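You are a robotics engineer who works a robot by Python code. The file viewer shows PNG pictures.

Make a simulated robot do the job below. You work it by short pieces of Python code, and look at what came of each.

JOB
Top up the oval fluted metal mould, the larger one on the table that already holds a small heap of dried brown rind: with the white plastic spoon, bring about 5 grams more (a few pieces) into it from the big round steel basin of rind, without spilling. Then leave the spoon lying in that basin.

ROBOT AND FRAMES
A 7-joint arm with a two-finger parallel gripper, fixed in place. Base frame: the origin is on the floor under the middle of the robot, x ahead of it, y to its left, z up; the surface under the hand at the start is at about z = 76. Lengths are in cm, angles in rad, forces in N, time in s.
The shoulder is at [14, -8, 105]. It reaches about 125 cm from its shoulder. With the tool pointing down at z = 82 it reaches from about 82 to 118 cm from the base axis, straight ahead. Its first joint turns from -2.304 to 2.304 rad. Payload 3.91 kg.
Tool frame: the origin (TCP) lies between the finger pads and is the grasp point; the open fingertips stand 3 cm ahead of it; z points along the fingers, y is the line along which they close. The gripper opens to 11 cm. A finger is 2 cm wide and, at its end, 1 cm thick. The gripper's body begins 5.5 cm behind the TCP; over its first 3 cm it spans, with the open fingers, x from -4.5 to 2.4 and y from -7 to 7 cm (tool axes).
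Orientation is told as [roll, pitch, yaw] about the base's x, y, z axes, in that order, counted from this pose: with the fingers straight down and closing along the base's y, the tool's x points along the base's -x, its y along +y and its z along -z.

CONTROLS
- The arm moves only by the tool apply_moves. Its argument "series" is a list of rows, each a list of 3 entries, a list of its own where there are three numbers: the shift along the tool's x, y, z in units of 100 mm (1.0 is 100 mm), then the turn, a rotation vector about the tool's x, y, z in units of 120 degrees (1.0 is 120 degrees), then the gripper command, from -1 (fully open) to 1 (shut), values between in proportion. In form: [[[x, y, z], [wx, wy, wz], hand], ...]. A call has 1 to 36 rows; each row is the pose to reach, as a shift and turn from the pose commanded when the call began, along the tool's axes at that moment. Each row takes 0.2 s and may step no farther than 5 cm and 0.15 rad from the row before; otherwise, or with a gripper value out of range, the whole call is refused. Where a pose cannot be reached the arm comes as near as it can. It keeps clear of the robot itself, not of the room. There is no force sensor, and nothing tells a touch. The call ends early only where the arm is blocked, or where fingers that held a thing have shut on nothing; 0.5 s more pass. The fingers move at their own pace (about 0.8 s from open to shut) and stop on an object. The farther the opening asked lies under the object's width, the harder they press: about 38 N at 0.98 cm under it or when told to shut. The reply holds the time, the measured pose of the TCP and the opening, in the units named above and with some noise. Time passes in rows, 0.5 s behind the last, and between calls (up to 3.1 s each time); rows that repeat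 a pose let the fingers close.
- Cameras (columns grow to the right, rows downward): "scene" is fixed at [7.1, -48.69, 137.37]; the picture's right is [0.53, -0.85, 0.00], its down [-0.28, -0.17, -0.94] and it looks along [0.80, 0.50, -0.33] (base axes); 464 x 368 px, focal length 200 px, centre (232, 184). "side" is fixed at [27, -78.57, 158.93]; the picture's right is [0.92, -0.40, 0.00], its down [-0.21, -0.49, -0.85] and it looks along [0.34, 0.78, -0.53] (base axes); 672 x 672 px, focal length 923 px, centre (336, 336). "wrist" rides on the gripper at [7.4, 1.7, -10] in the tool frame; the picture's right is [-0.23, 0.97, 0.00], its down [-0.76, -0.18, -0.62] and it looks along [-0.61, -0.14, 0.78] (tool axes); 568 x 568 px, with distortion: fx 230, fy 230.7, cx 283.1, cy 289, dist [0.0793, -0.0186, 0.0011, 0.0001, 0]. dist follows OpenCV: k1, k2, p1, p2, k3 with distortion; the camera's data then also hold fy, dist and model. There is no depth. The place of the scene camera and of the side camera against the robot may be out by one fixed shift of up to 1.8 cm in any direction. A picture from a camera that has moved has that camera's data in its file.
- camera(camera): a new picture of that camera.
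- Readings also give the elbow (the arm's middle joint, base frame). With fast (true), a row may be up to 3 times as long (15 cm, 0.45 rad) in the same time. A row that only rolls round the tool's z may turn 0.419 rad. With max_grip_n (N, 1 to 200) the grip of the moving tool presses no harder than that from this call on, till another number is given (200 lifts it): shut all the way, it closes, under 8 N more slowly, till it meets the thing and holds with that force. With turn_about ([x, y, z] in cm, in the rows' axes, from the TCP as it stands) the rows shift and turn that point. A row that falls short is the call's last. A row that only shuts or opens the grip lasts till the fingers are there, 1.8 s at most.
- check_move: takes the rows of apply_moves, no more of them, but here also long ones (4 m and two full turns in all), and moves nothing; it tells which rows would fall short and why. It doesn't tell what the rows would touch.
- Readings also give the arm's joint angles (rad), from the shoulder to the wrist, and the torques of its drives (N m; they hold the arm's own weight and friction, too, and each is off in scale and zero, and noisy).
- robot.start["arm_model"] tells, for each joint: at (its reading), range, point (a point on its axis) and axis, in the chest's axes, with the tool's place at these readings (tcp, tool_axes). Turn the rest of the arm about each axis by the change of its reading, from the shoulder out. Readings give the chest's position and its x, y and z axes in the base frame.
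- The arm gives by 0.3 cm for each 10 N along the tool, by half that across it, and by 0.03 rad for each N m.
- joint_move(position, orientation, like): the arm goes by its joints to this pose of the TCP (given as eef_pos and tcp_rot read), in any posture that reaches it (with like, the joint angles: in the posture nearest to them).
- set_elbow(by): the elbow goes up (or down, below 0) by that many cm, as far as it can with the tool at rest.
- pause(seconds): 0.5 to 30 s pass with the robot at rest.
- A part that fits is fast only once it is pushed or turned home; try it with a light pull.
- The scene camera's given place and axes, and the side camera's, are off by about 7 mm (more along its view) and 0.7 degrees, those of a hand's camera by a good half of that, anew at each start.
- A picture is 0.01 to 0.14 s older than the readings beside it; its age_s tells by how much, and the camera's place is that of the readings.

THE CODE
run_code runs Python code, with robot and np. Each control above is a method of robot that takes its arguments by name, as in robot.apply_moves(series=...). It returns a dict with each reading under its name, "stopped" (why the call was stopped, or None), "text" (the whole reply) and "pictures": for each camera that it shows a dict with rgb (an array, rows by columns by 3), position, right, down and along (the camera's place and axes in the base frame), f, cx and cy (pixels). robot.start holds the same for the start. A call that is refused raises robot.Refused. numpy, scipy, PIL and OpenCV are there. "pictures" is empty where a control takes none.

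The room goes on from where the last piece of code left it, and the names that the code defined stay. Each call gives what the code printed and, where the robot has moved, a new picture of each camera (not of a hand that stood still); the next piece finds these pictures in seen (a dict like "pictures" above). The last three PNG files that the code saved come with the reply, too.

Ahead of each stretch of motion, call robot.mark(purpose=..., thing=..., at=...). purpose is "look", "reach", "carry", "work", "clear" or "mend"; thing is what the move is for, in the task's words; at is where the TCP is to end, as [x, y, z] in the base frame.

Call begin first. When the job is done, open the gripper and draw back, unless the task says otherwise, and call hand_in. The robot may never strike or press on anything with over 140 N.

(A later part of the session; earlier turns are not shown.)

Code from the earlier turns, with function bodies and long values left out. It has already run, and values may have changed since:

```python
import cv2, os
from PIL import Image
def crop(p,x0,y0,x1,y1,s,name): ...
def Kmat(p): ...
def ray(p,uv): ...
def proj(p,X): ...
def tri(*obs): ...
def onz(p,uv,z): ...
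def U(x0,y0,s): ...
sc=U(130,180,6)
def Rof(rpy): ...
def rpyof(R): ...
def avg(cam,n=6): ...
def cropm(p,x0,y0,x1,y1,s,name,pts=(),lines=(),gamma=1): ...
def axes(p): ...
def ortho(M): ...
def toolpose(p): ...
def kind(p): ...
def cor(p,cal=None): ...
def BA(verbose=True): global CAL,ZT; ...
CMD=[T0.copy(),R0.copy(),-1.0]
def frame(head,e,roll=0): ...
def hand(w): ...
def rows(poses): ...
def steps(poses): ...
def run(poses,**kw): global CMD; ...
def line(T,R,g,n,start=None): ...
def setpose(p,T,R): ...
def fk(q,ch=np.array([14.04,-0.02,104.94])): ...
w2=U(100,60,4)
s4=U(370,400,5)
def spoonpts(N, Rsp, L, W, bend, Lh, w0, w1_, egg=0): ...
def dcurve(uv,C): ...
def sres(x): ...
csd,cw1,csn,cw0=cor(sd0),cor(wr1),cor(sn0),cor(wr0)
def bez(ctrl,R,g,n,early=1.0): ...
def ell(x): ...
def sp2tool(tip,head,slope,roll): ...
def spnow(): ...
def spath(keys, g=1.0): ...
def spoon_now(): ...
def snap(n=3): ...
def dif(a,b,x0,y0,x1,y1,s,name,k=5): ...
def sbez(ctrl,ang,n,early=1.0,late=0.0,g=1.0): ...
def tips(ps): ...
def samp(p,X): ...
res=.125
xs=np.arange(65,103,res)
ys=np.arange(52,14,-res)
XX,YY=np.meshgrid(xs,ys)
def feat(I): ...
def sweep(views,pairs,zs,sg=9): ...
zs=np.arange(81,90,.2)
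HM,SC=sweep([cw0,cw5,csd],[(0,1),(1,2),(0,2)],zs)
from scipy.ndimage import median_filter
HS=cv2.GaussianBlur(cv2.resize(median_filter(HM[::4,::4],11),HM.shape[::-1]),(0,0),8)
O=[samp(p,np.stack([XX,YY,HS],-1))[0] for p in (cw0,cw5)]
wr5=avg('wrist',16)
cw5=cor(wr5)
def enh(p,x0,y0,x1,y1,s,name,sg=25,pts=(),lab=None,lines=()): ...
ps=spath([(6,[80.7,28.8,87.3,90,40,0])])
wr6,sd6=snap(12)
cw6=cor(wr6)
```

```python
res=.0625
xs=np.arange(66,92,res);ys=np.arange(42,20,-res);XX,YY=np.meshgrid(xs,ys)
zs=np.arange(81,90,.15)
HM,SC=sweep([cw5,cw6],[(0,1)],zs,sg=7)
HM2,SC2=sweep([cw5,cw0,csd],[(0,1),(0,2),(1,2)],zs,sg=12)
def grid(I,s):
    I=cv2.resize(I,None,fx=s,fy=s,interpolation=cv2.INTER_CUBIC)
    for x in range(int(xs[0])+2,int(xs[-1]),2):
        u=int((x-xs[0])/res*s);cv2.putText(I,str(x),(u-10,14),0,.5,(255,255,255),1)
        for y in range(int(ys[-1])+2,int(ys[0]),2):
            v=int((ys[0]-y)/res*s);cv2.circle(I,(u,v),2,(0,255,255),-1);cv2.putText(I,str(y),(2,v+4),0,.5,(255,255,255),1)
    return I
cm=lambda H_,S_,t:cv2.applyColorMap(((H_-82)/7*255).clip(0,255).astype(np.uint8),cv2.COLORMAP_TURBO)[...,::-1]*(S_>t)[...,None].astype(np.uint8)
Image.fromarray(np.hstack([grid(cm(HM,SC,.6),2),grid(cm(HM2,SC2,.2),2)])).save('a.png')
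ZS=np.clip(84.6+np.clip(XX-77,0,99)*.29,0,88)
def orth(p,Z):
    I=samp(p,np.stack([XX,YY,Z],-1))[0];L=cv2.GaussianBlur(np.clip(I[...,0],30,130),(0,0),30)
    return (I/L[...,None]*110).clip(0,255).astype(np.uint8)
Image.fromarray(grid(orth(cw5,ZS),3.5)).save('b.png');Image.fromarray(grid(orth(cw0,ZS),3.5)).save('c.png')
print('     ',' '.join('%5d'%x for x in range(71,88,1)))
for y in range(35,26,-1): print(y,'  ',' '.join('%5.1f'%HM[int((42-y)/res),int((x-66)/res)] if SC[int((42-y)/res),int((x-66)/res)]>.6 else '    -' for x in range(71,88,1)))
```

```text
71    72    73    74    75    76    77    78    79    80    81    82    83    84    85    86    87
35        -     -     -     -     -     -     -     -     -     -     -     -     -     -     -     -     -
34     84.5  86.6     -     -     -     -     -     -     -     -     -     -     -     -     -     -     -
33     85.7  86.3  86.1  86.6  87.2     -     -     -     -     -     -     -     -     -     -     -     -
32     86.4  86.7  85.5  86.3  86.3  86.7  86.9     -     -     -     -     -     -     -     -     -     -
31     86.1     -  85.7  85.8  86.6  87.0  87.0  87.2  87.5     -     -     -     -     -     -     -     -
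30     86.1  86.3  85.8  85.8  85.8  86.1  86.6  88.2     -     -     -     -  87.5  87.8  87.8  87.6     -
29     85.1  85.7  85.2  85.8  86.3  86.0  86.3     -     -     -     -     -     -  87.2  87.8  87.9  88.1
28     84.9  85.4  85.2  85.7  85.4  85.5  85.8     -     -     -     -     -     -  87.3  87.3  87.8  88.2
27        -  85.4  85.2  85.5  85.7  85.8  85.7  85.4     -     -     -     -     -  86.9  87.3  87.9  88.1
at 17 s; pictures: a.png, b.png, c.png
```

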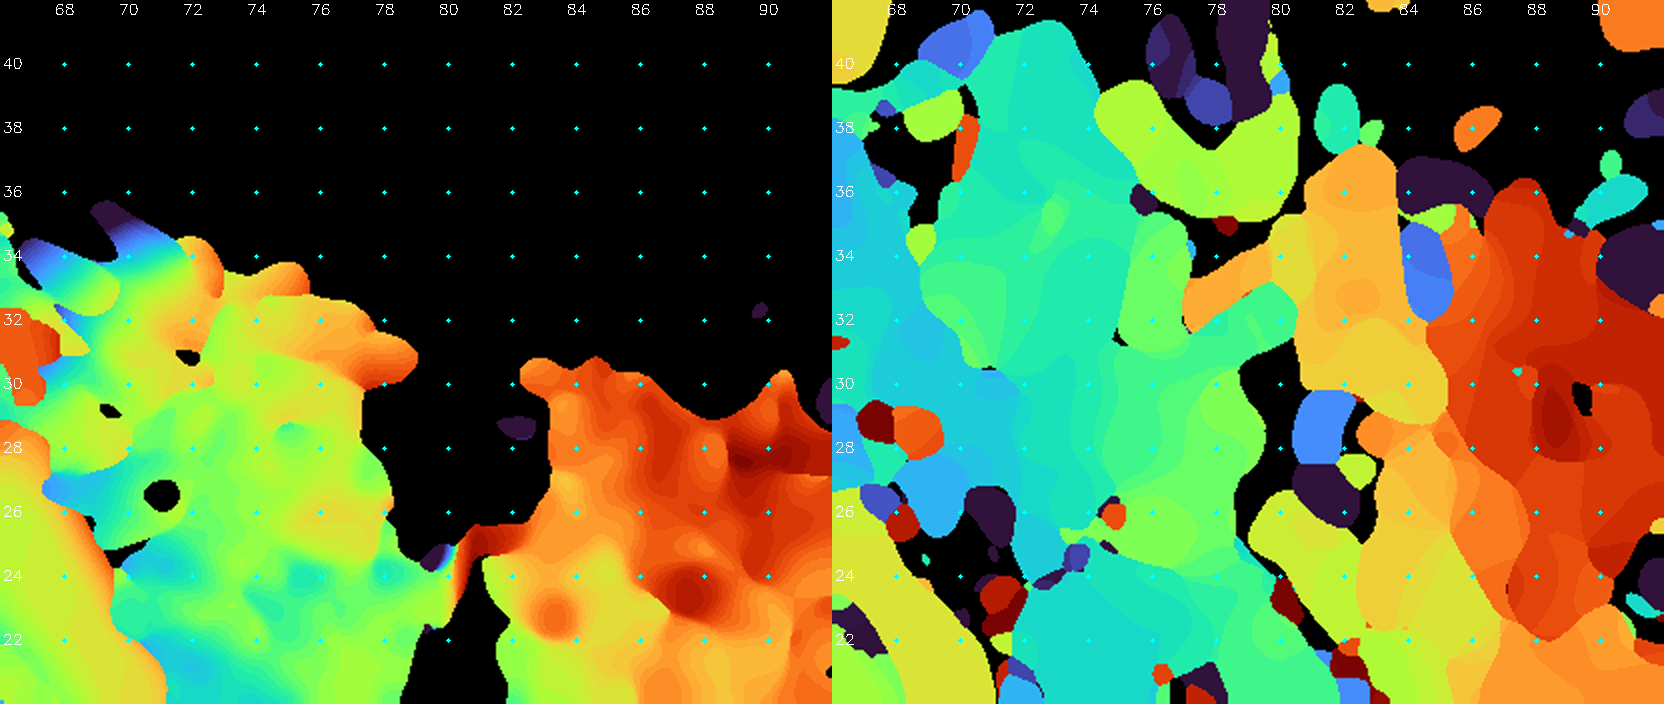

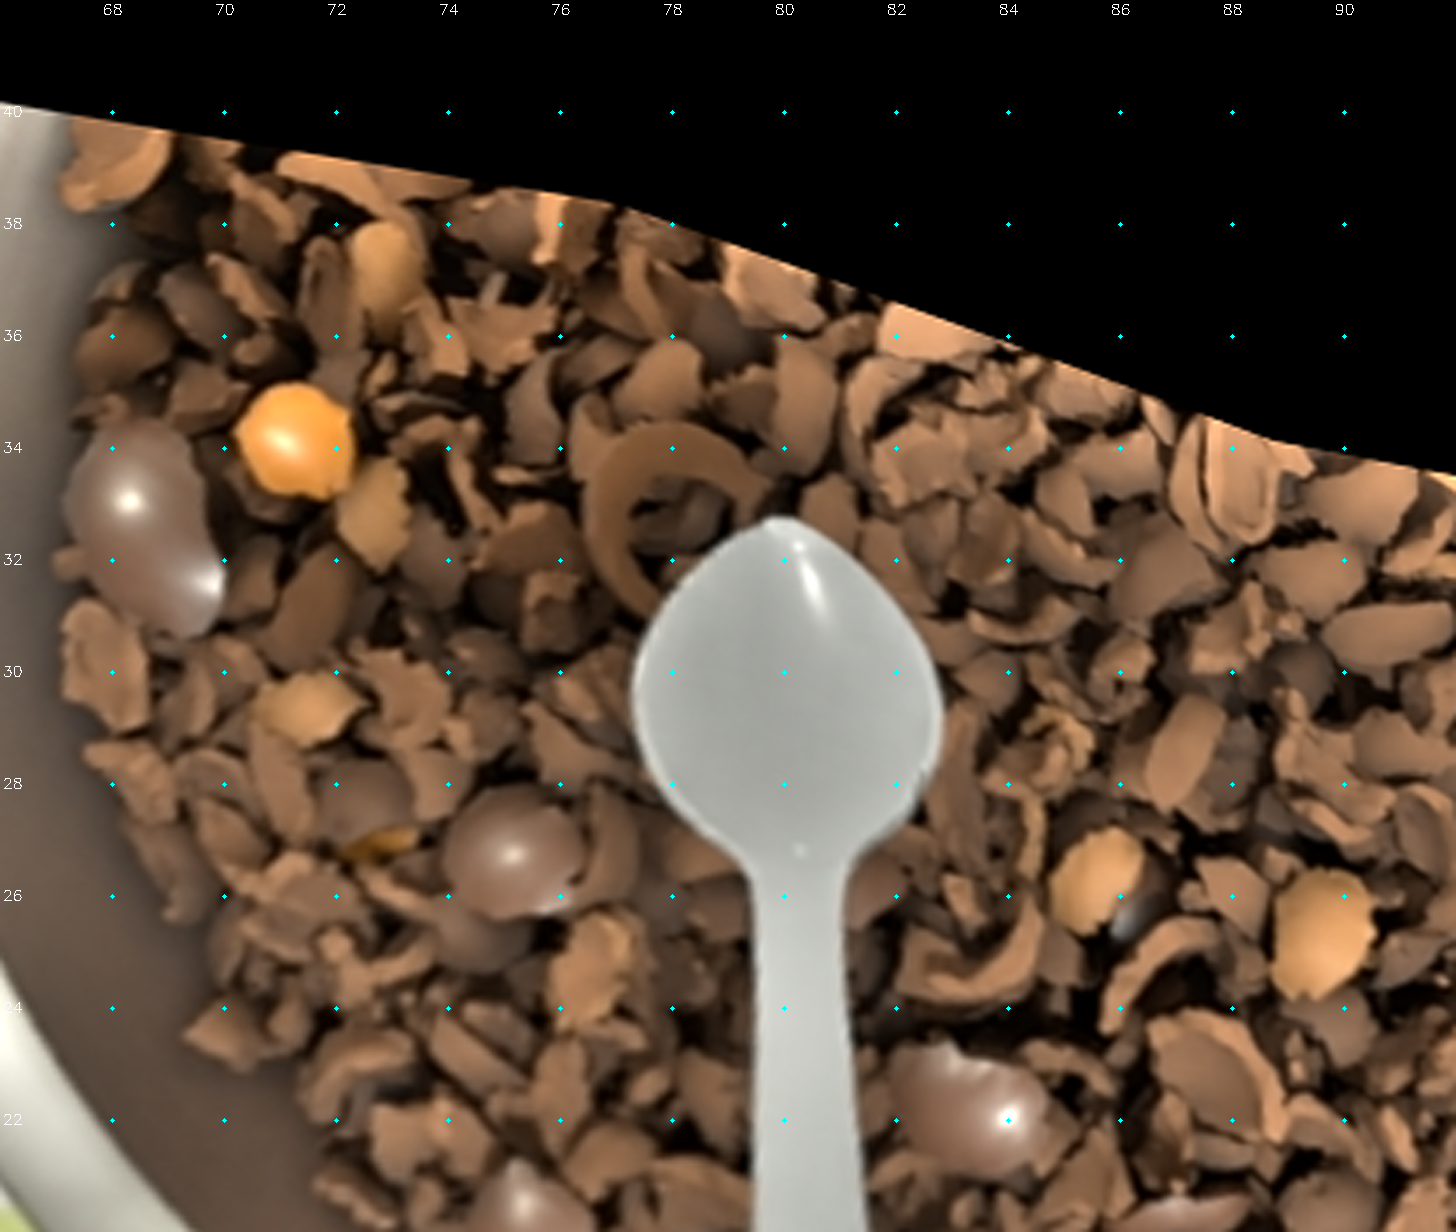

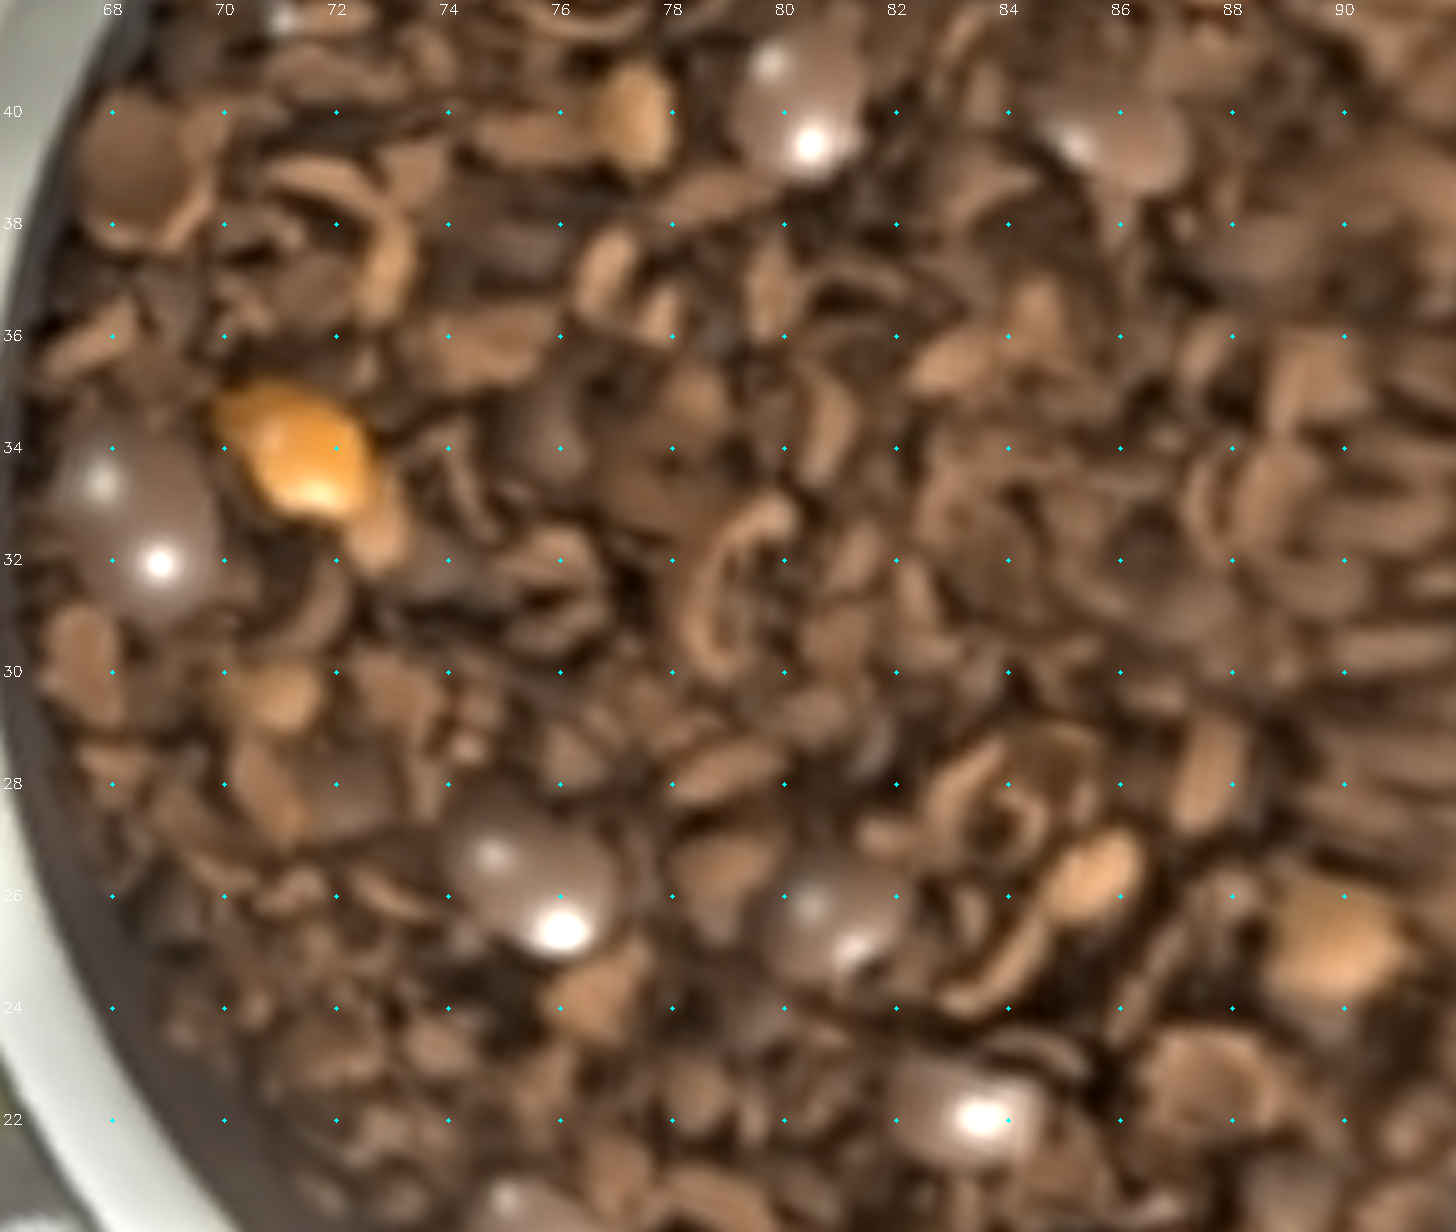

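```python
sd6=avg('side',6)
ps=spath([(6,[80.8,30.6,84.8,90,42,0])]);print(steps(ps))
robot.mark(purpose='work',thing='scoop rind from the big round steel basin',at=ps[-1][0].tolist())
r7=run(ps);wr7,_=snap(6);sd7=avg('side',6);cw7=cor(wr7)
enh(cw7,110,0,410,200,5,'a.png',14,lines=spoon_now())
cropm(cor(sd7),290,240,490,380,7,'b.png',lines=spoon_now(),gamma=.7)
dif(sd6,sd7,240,220,540,420,4,'c.png',5)
```

```text
(np.float64(0.732646158866431), 0.008403437139232006)
t: 18.8
eef_pos: [80.82, 21.21, 94.68]
tcp_rot: [-0.002, 0.088, -1.571]
width: 1.1
joint angles: [-0.948, 0.74, -0.784, 1.766, 0.752, 0.927, 1.389]
joint torques: [2.0, -42.55, -5.8, -14.21, -0.06, 0.15, 0.23]
elbow: [39.36, 21.16, 142.82]
joints allow a turn about the tool's z of: [1.92, -5.76]
chest position: [14.05, -0.02, 104.94]
chest axes: [[1.0, 0.0, -0.0001], [0.0, 1.0, 0.0], [0.0001, 0.0, 1.0]]
stopped None cmd [80.8  21.14 94.56] err [0.02 0.07 0.12] [ 0.04  0.11 -0.  ]
at 19 s; pictures: scene, wrist, side, a.png, b.png, c.png
```

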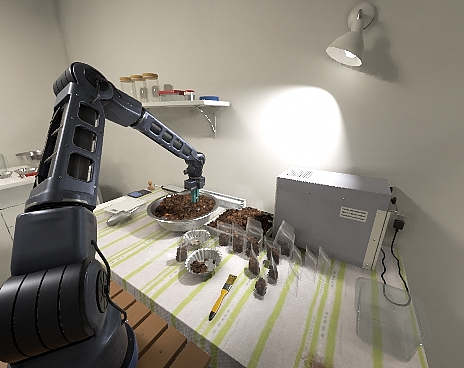

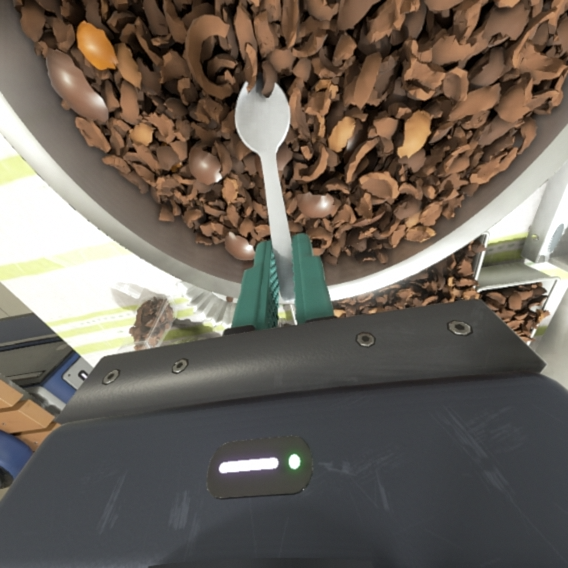

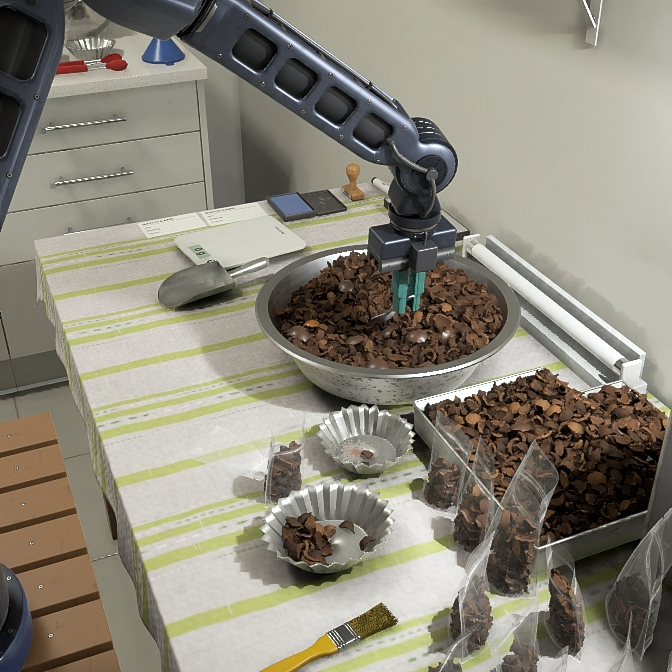

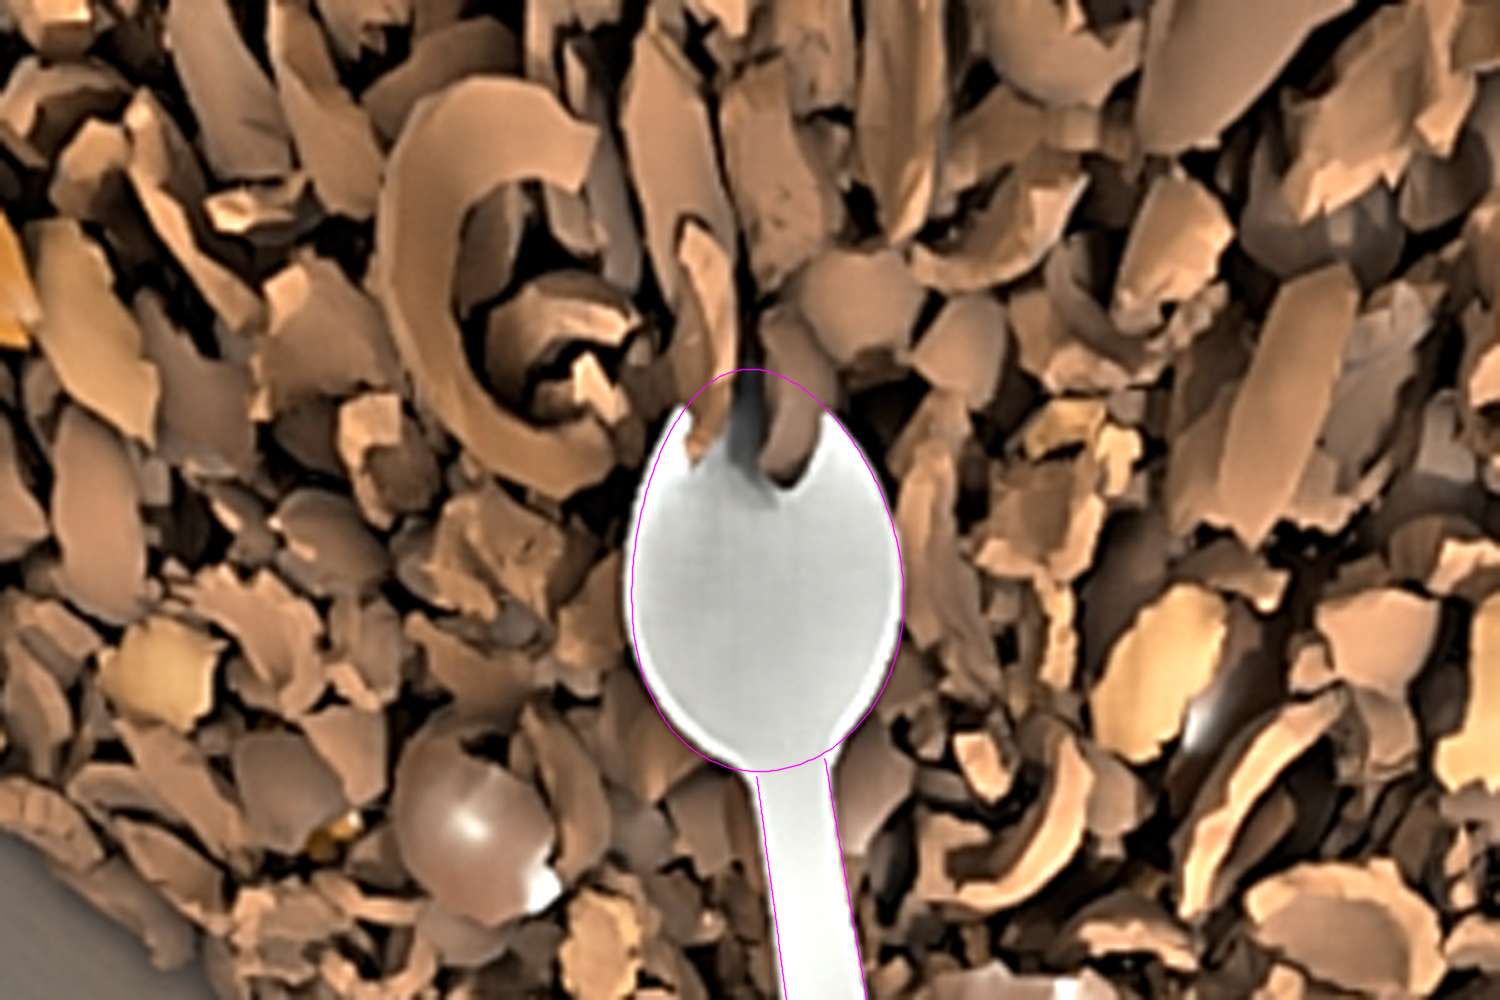

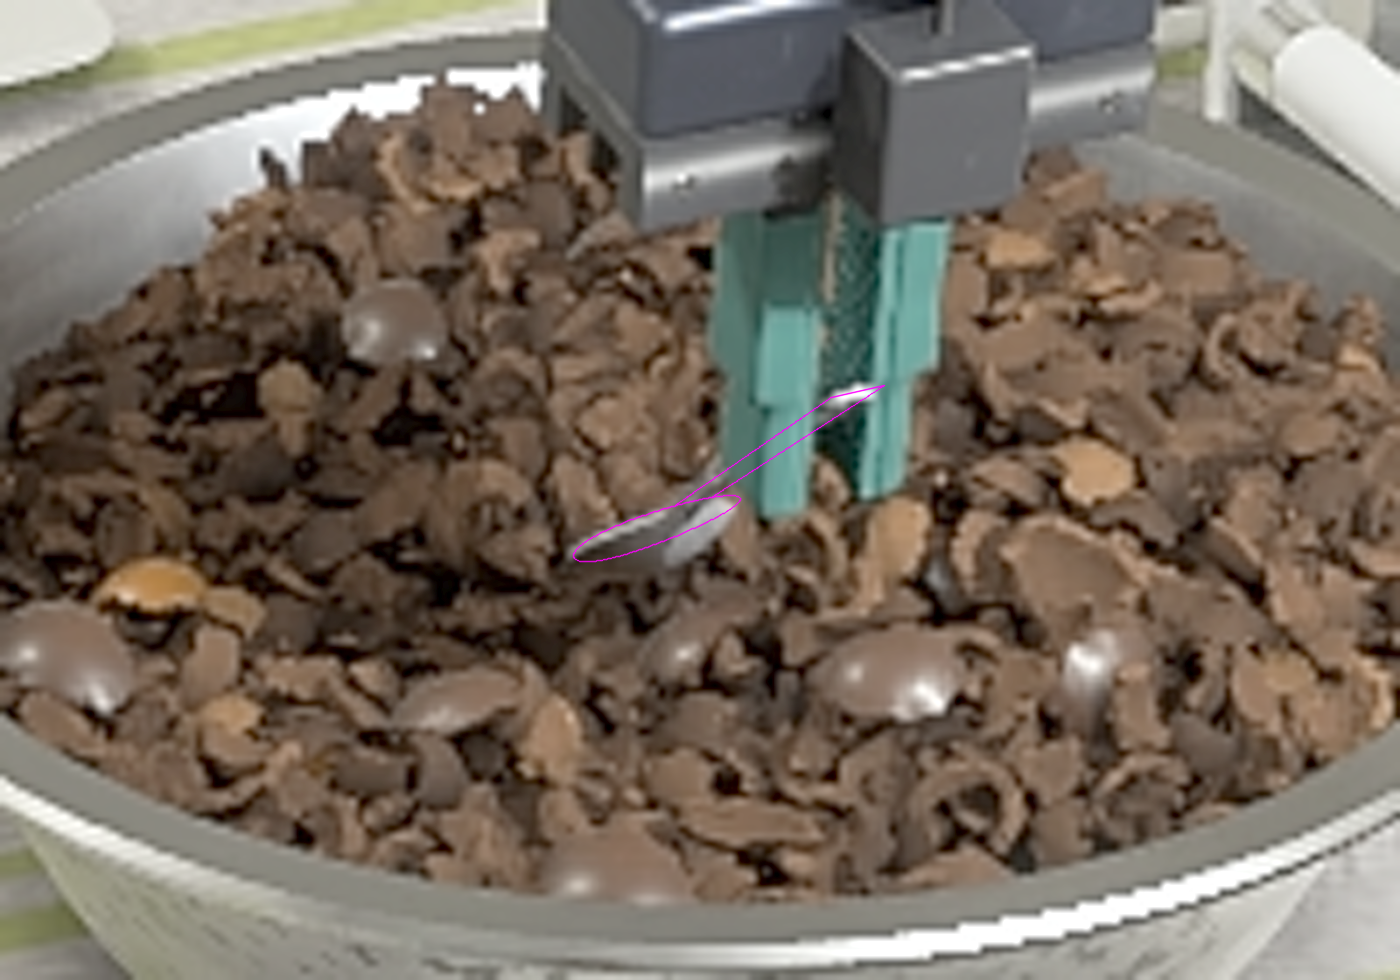

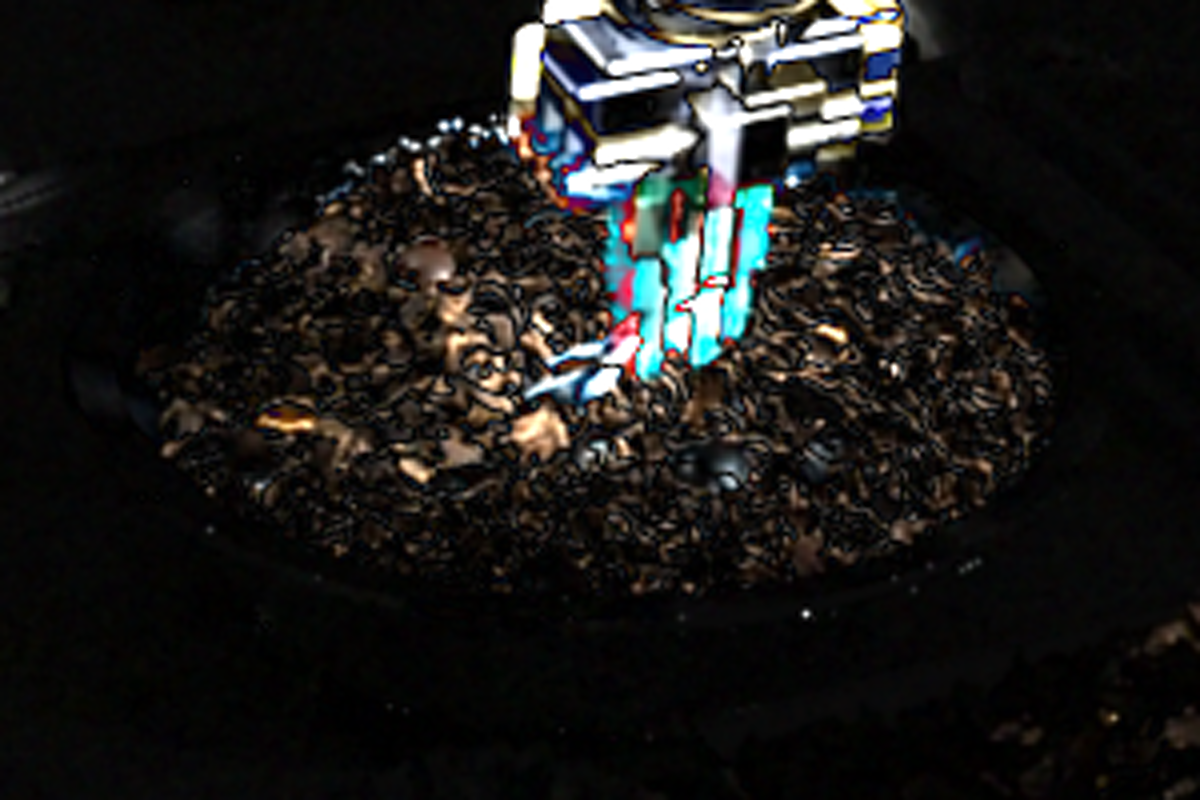

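```python
ps=spath([(6,[80.9,33.0,83.2,90,38,0]),(5,[81.0,35.2,83.6,90,28,0]),(6,[81.0,36.3,86.8,90,13,0]),(8,[81.0,36.0,91.0,90,0,0])]);print(steps(ps))
print(min((t+r@np.array([-1,0,2.8]))[2] for t,r,g in ps))
c=robot.check_move(series=rows(ps));print(c['text'])
if 'every row' in c['text']:
    robot.mark(purpose='work',thing='scoop rind from the big round steel basin',at=ps[-1][0].tolist())
    r8=run(ps);wr8,sd8=snap(8);cw8=cor(wr8)
    cropm(cw8,190,30,340,190,8,'a.png',lines=spoon_now(),gamma=.7)
    cropm(cor(sd8),310,230,450,330,10,'b.png',lines=spoon_now()[:0],gamma=.7)
```

```text
(np.float64(0.6504102485235038), 0.04704555331574876)
87.50329611708113
every row is in reach
t: 27.3
eef_pos: [81.01, 22.67, 91.94]
tcp_rot: [0.0, 0.817, -1.573]
width: 1.1
joint angles: [-0.515, 0.702, -0.37, 1.874, 1.4, 1.042, 0.759]
joint torques: [2.01, -44.53, 0.03, -13.17, 0.38, 0.83, 0.25]
elbow: [47.81, 9.33, 143.56]
joints allow a turn about the tool's z of: [2.269, -3.84]
chest position: [14.05, -0.02, 104.94]
chest axes: [[1.0, 0.0, -0.0001], [0.0, 1.0, 0.0], [0.0001, 0.0, 1.0]]
stopped None cmd [81.   22.44 91.92] err [0.01 0.23 0.02] [-0.19  0.   -0.13]
at 28 s; pictures: scene, wrist, side, a.png, b.png
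```

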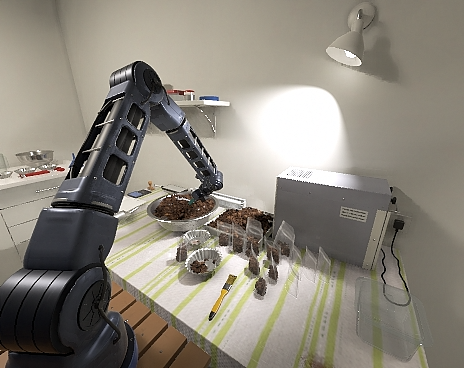

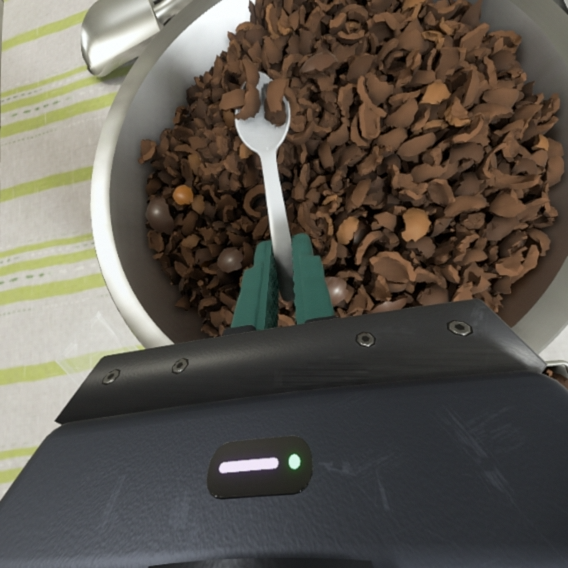

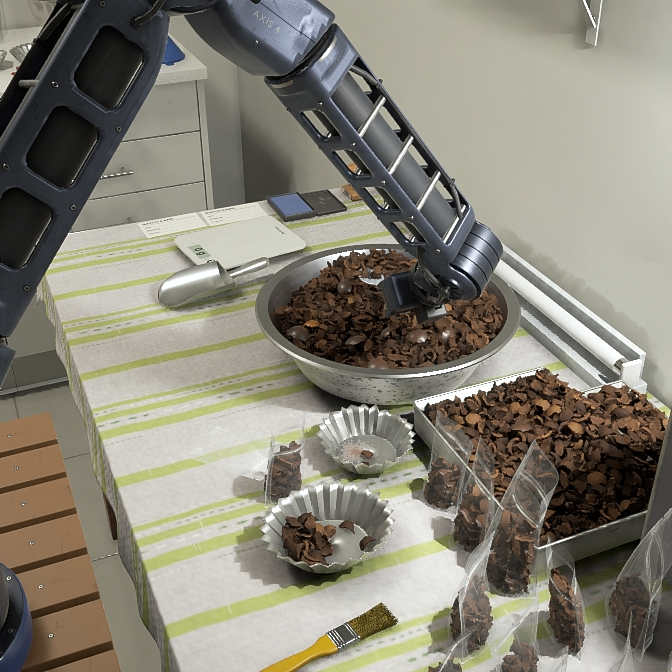

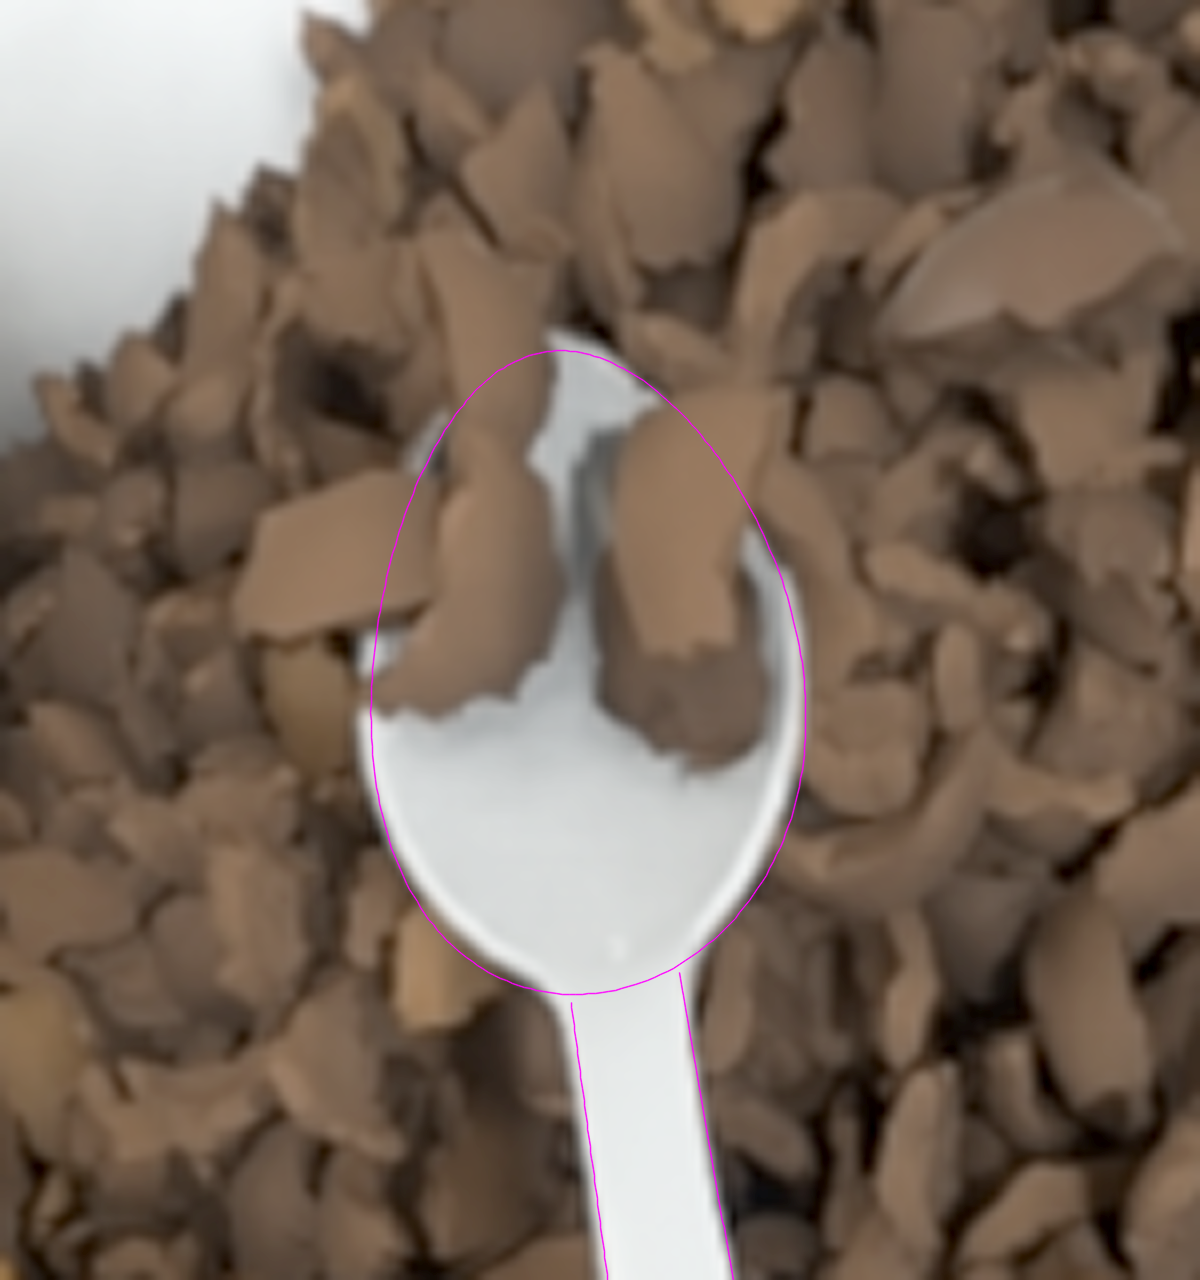

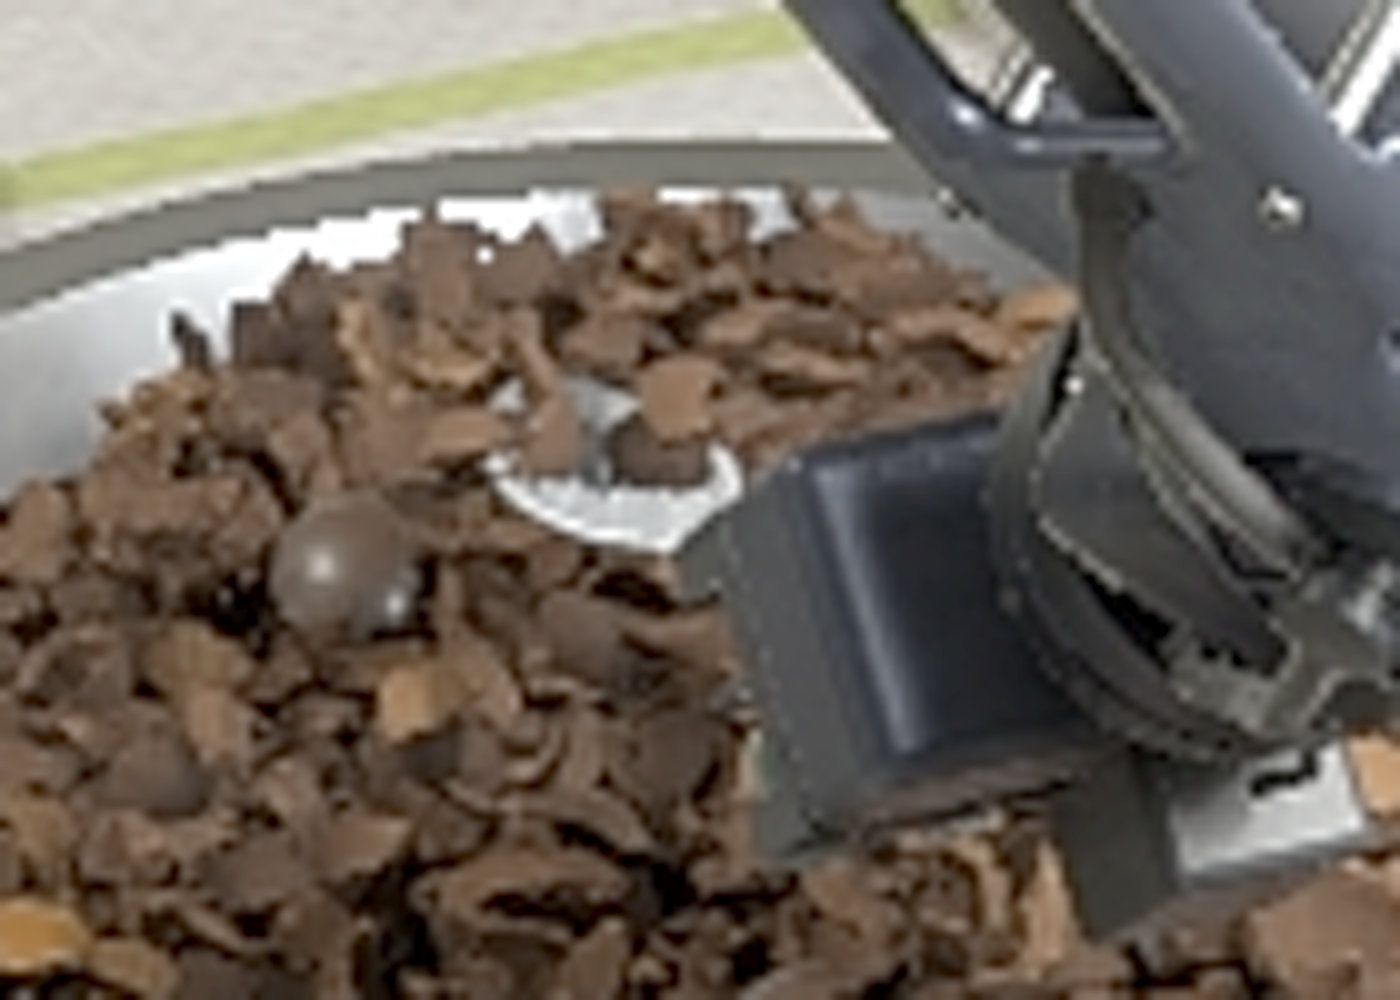

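```python
print('bag6',onz(cw1,w2(650,990),78),tri((csd,s4(530,1150)),(csn,sc(770,520))))
ps=spath([(8,[75.5,25.5,92,85,-7,7])]);print(steps(ps))
print(min((t+r@np.array([-1,0,2.8]))[2] for t,r,g in ps))
c=robot.check_move(series=rows(ps));print(c['text'])
if 'every row' in c['text']:
    robot.mark(purpose='carry',thing='spoonful of rind to the larger oval fluted mould',at=ps[-1][0].tolist())
    r9=run(ps);wr9,sd9=snap(8);cw9=cor(wr9)
    cropm(cw9,190,30,340,190,8,'a.png',gamma=.7)
    u,v=proj(csd,spnow()[:3]).astype(int)
    cropm(cor(sd9),u-50,v-40,u+60,v+50,10,'b.png',gamma=.7)
```

```text
bag6 [ 61.06 -26.83  78.  ] (array([ 67.23, -23.23,  79.27]), [0.17, 0.17])
(np.float64(2.2769348175098894), 0.035029224805907345)
88.81881011600852
every row is in reach
t: 32.7
eef_pos: [74.52, 11.96, 91.3]
tcp_rot: [-0.202, 0.933, -1.805]
width: 1.1
joint angles: [-0.365, 0.658, -0.375, 2.072, 1.426, 1.197, 0.642]
joint torques: [1.72, -39.87, -0.38, -11.45, 0.19, 0.96, 0.24]
elbow: [48.3, 3.37, 145.3]
joints allow a turn about the tool's z of: [2.269, -3.665]
chest position: [14.05, -0.02, 104.94]
chest axes: [[1.0, 0.0, -0.0001], [0.0, 1.0, 0.0], [0.0001, 0.0, 1.0]]
stopped None cmd [74.43 11.97 91.25] err [ 0.09 -0.01  0.05] [-0.04 -0.08  0.07]
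at 33 s; pictures: scene, wrist, side, a.png, b.png
```

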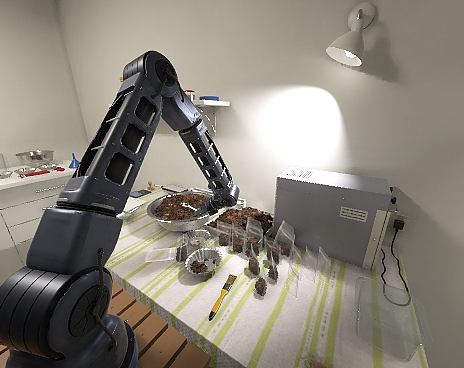

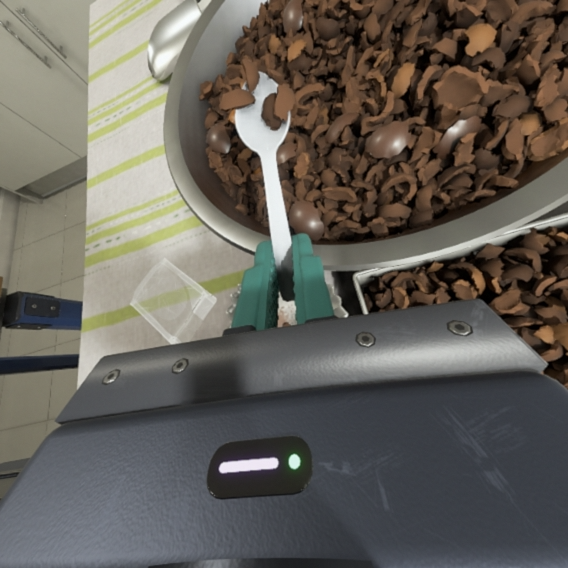

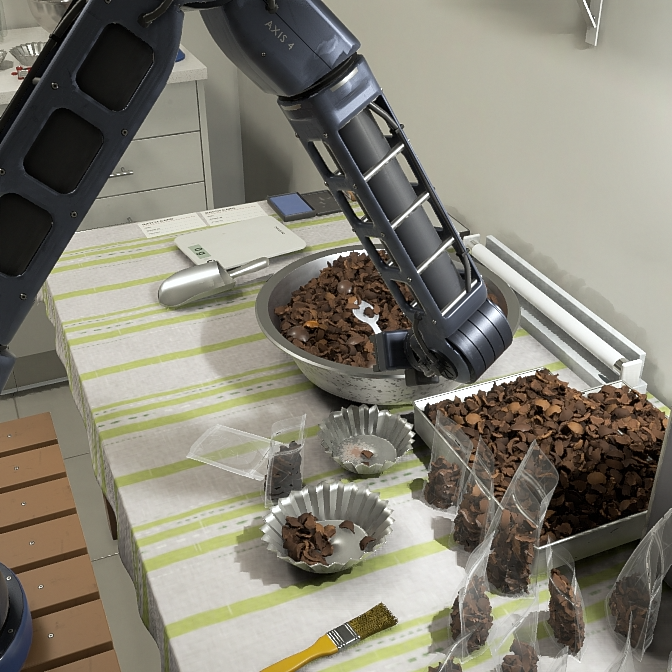

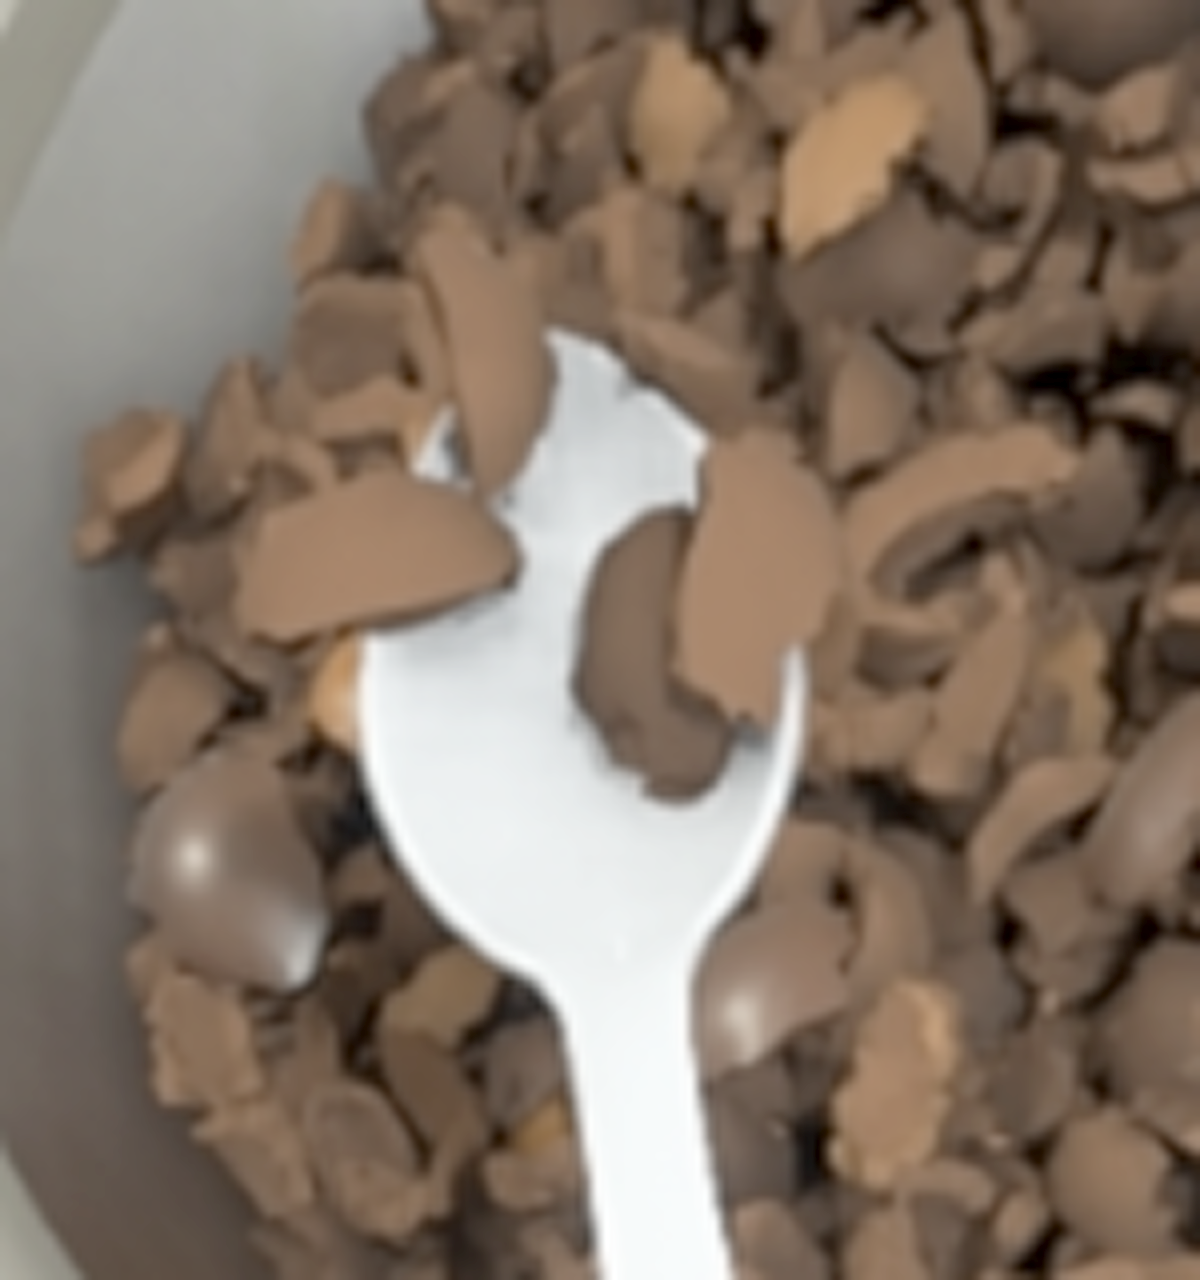

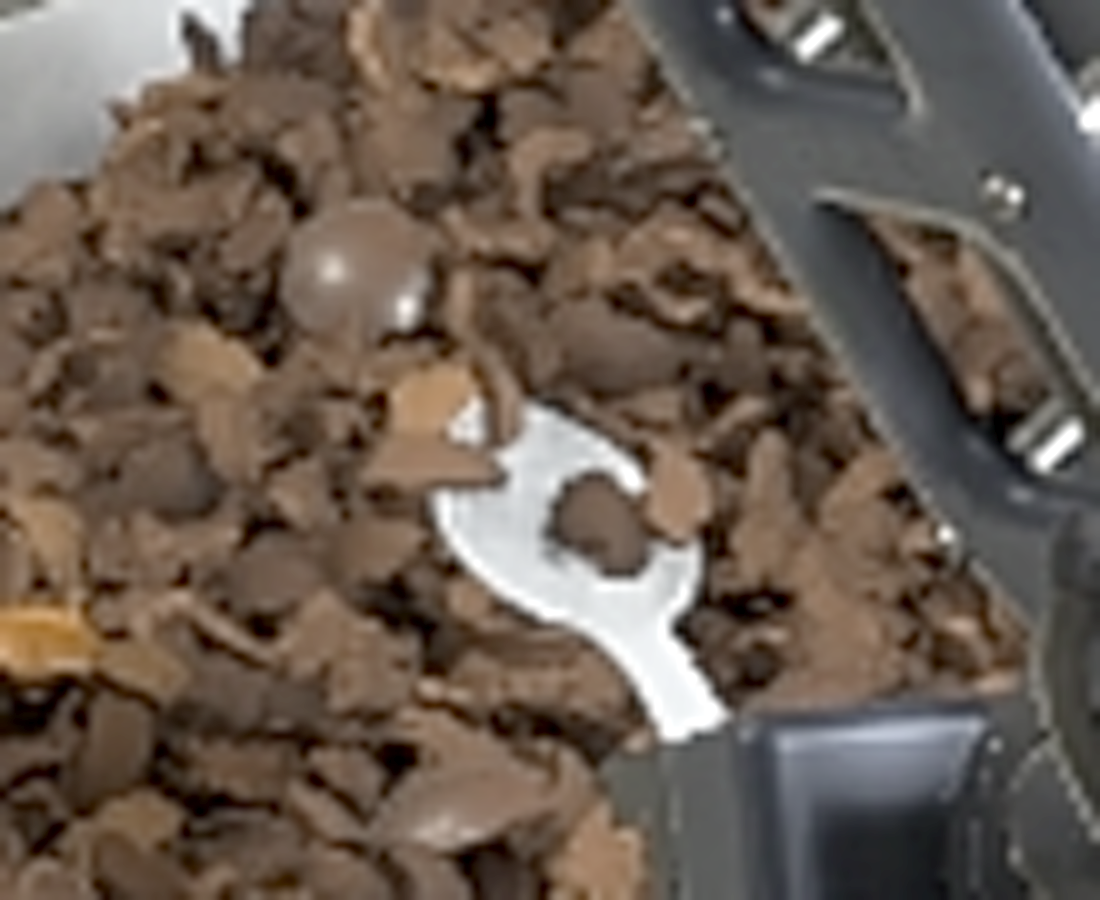

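```python
def side_by(ws,x0,y0,x1,y1,s,name,mean=True):
    Is=[]
    for w in ws:
        I=w['rgb'][y0:y1,x0:x1].astype(np.float32);Is.append(I)
    if mean: Is.append(np.mean(Is,0))
    J=np.hstack([cv2.resize(I,None,fx=s,fy=s,interpolation=cv2.INTER_LANCZOS4) for I in Is])
    Image.fromarray((J*1.6).clip(0,255).astype(np.uint8)).save(name)
side_by([wr8,wr9],210,45,305,160,6,'a.png')
enh(cw9,210,45,305,135,14,'b.png',30)
u,v=proj(csd,spnow()[:3]).astype(int)
enh(cor(avg('side',8)),u-25,v-25,u+40,v+35,18,'c.png',30)
```

```text
at 36 s; pictures: a.png, b.png, c.png
```

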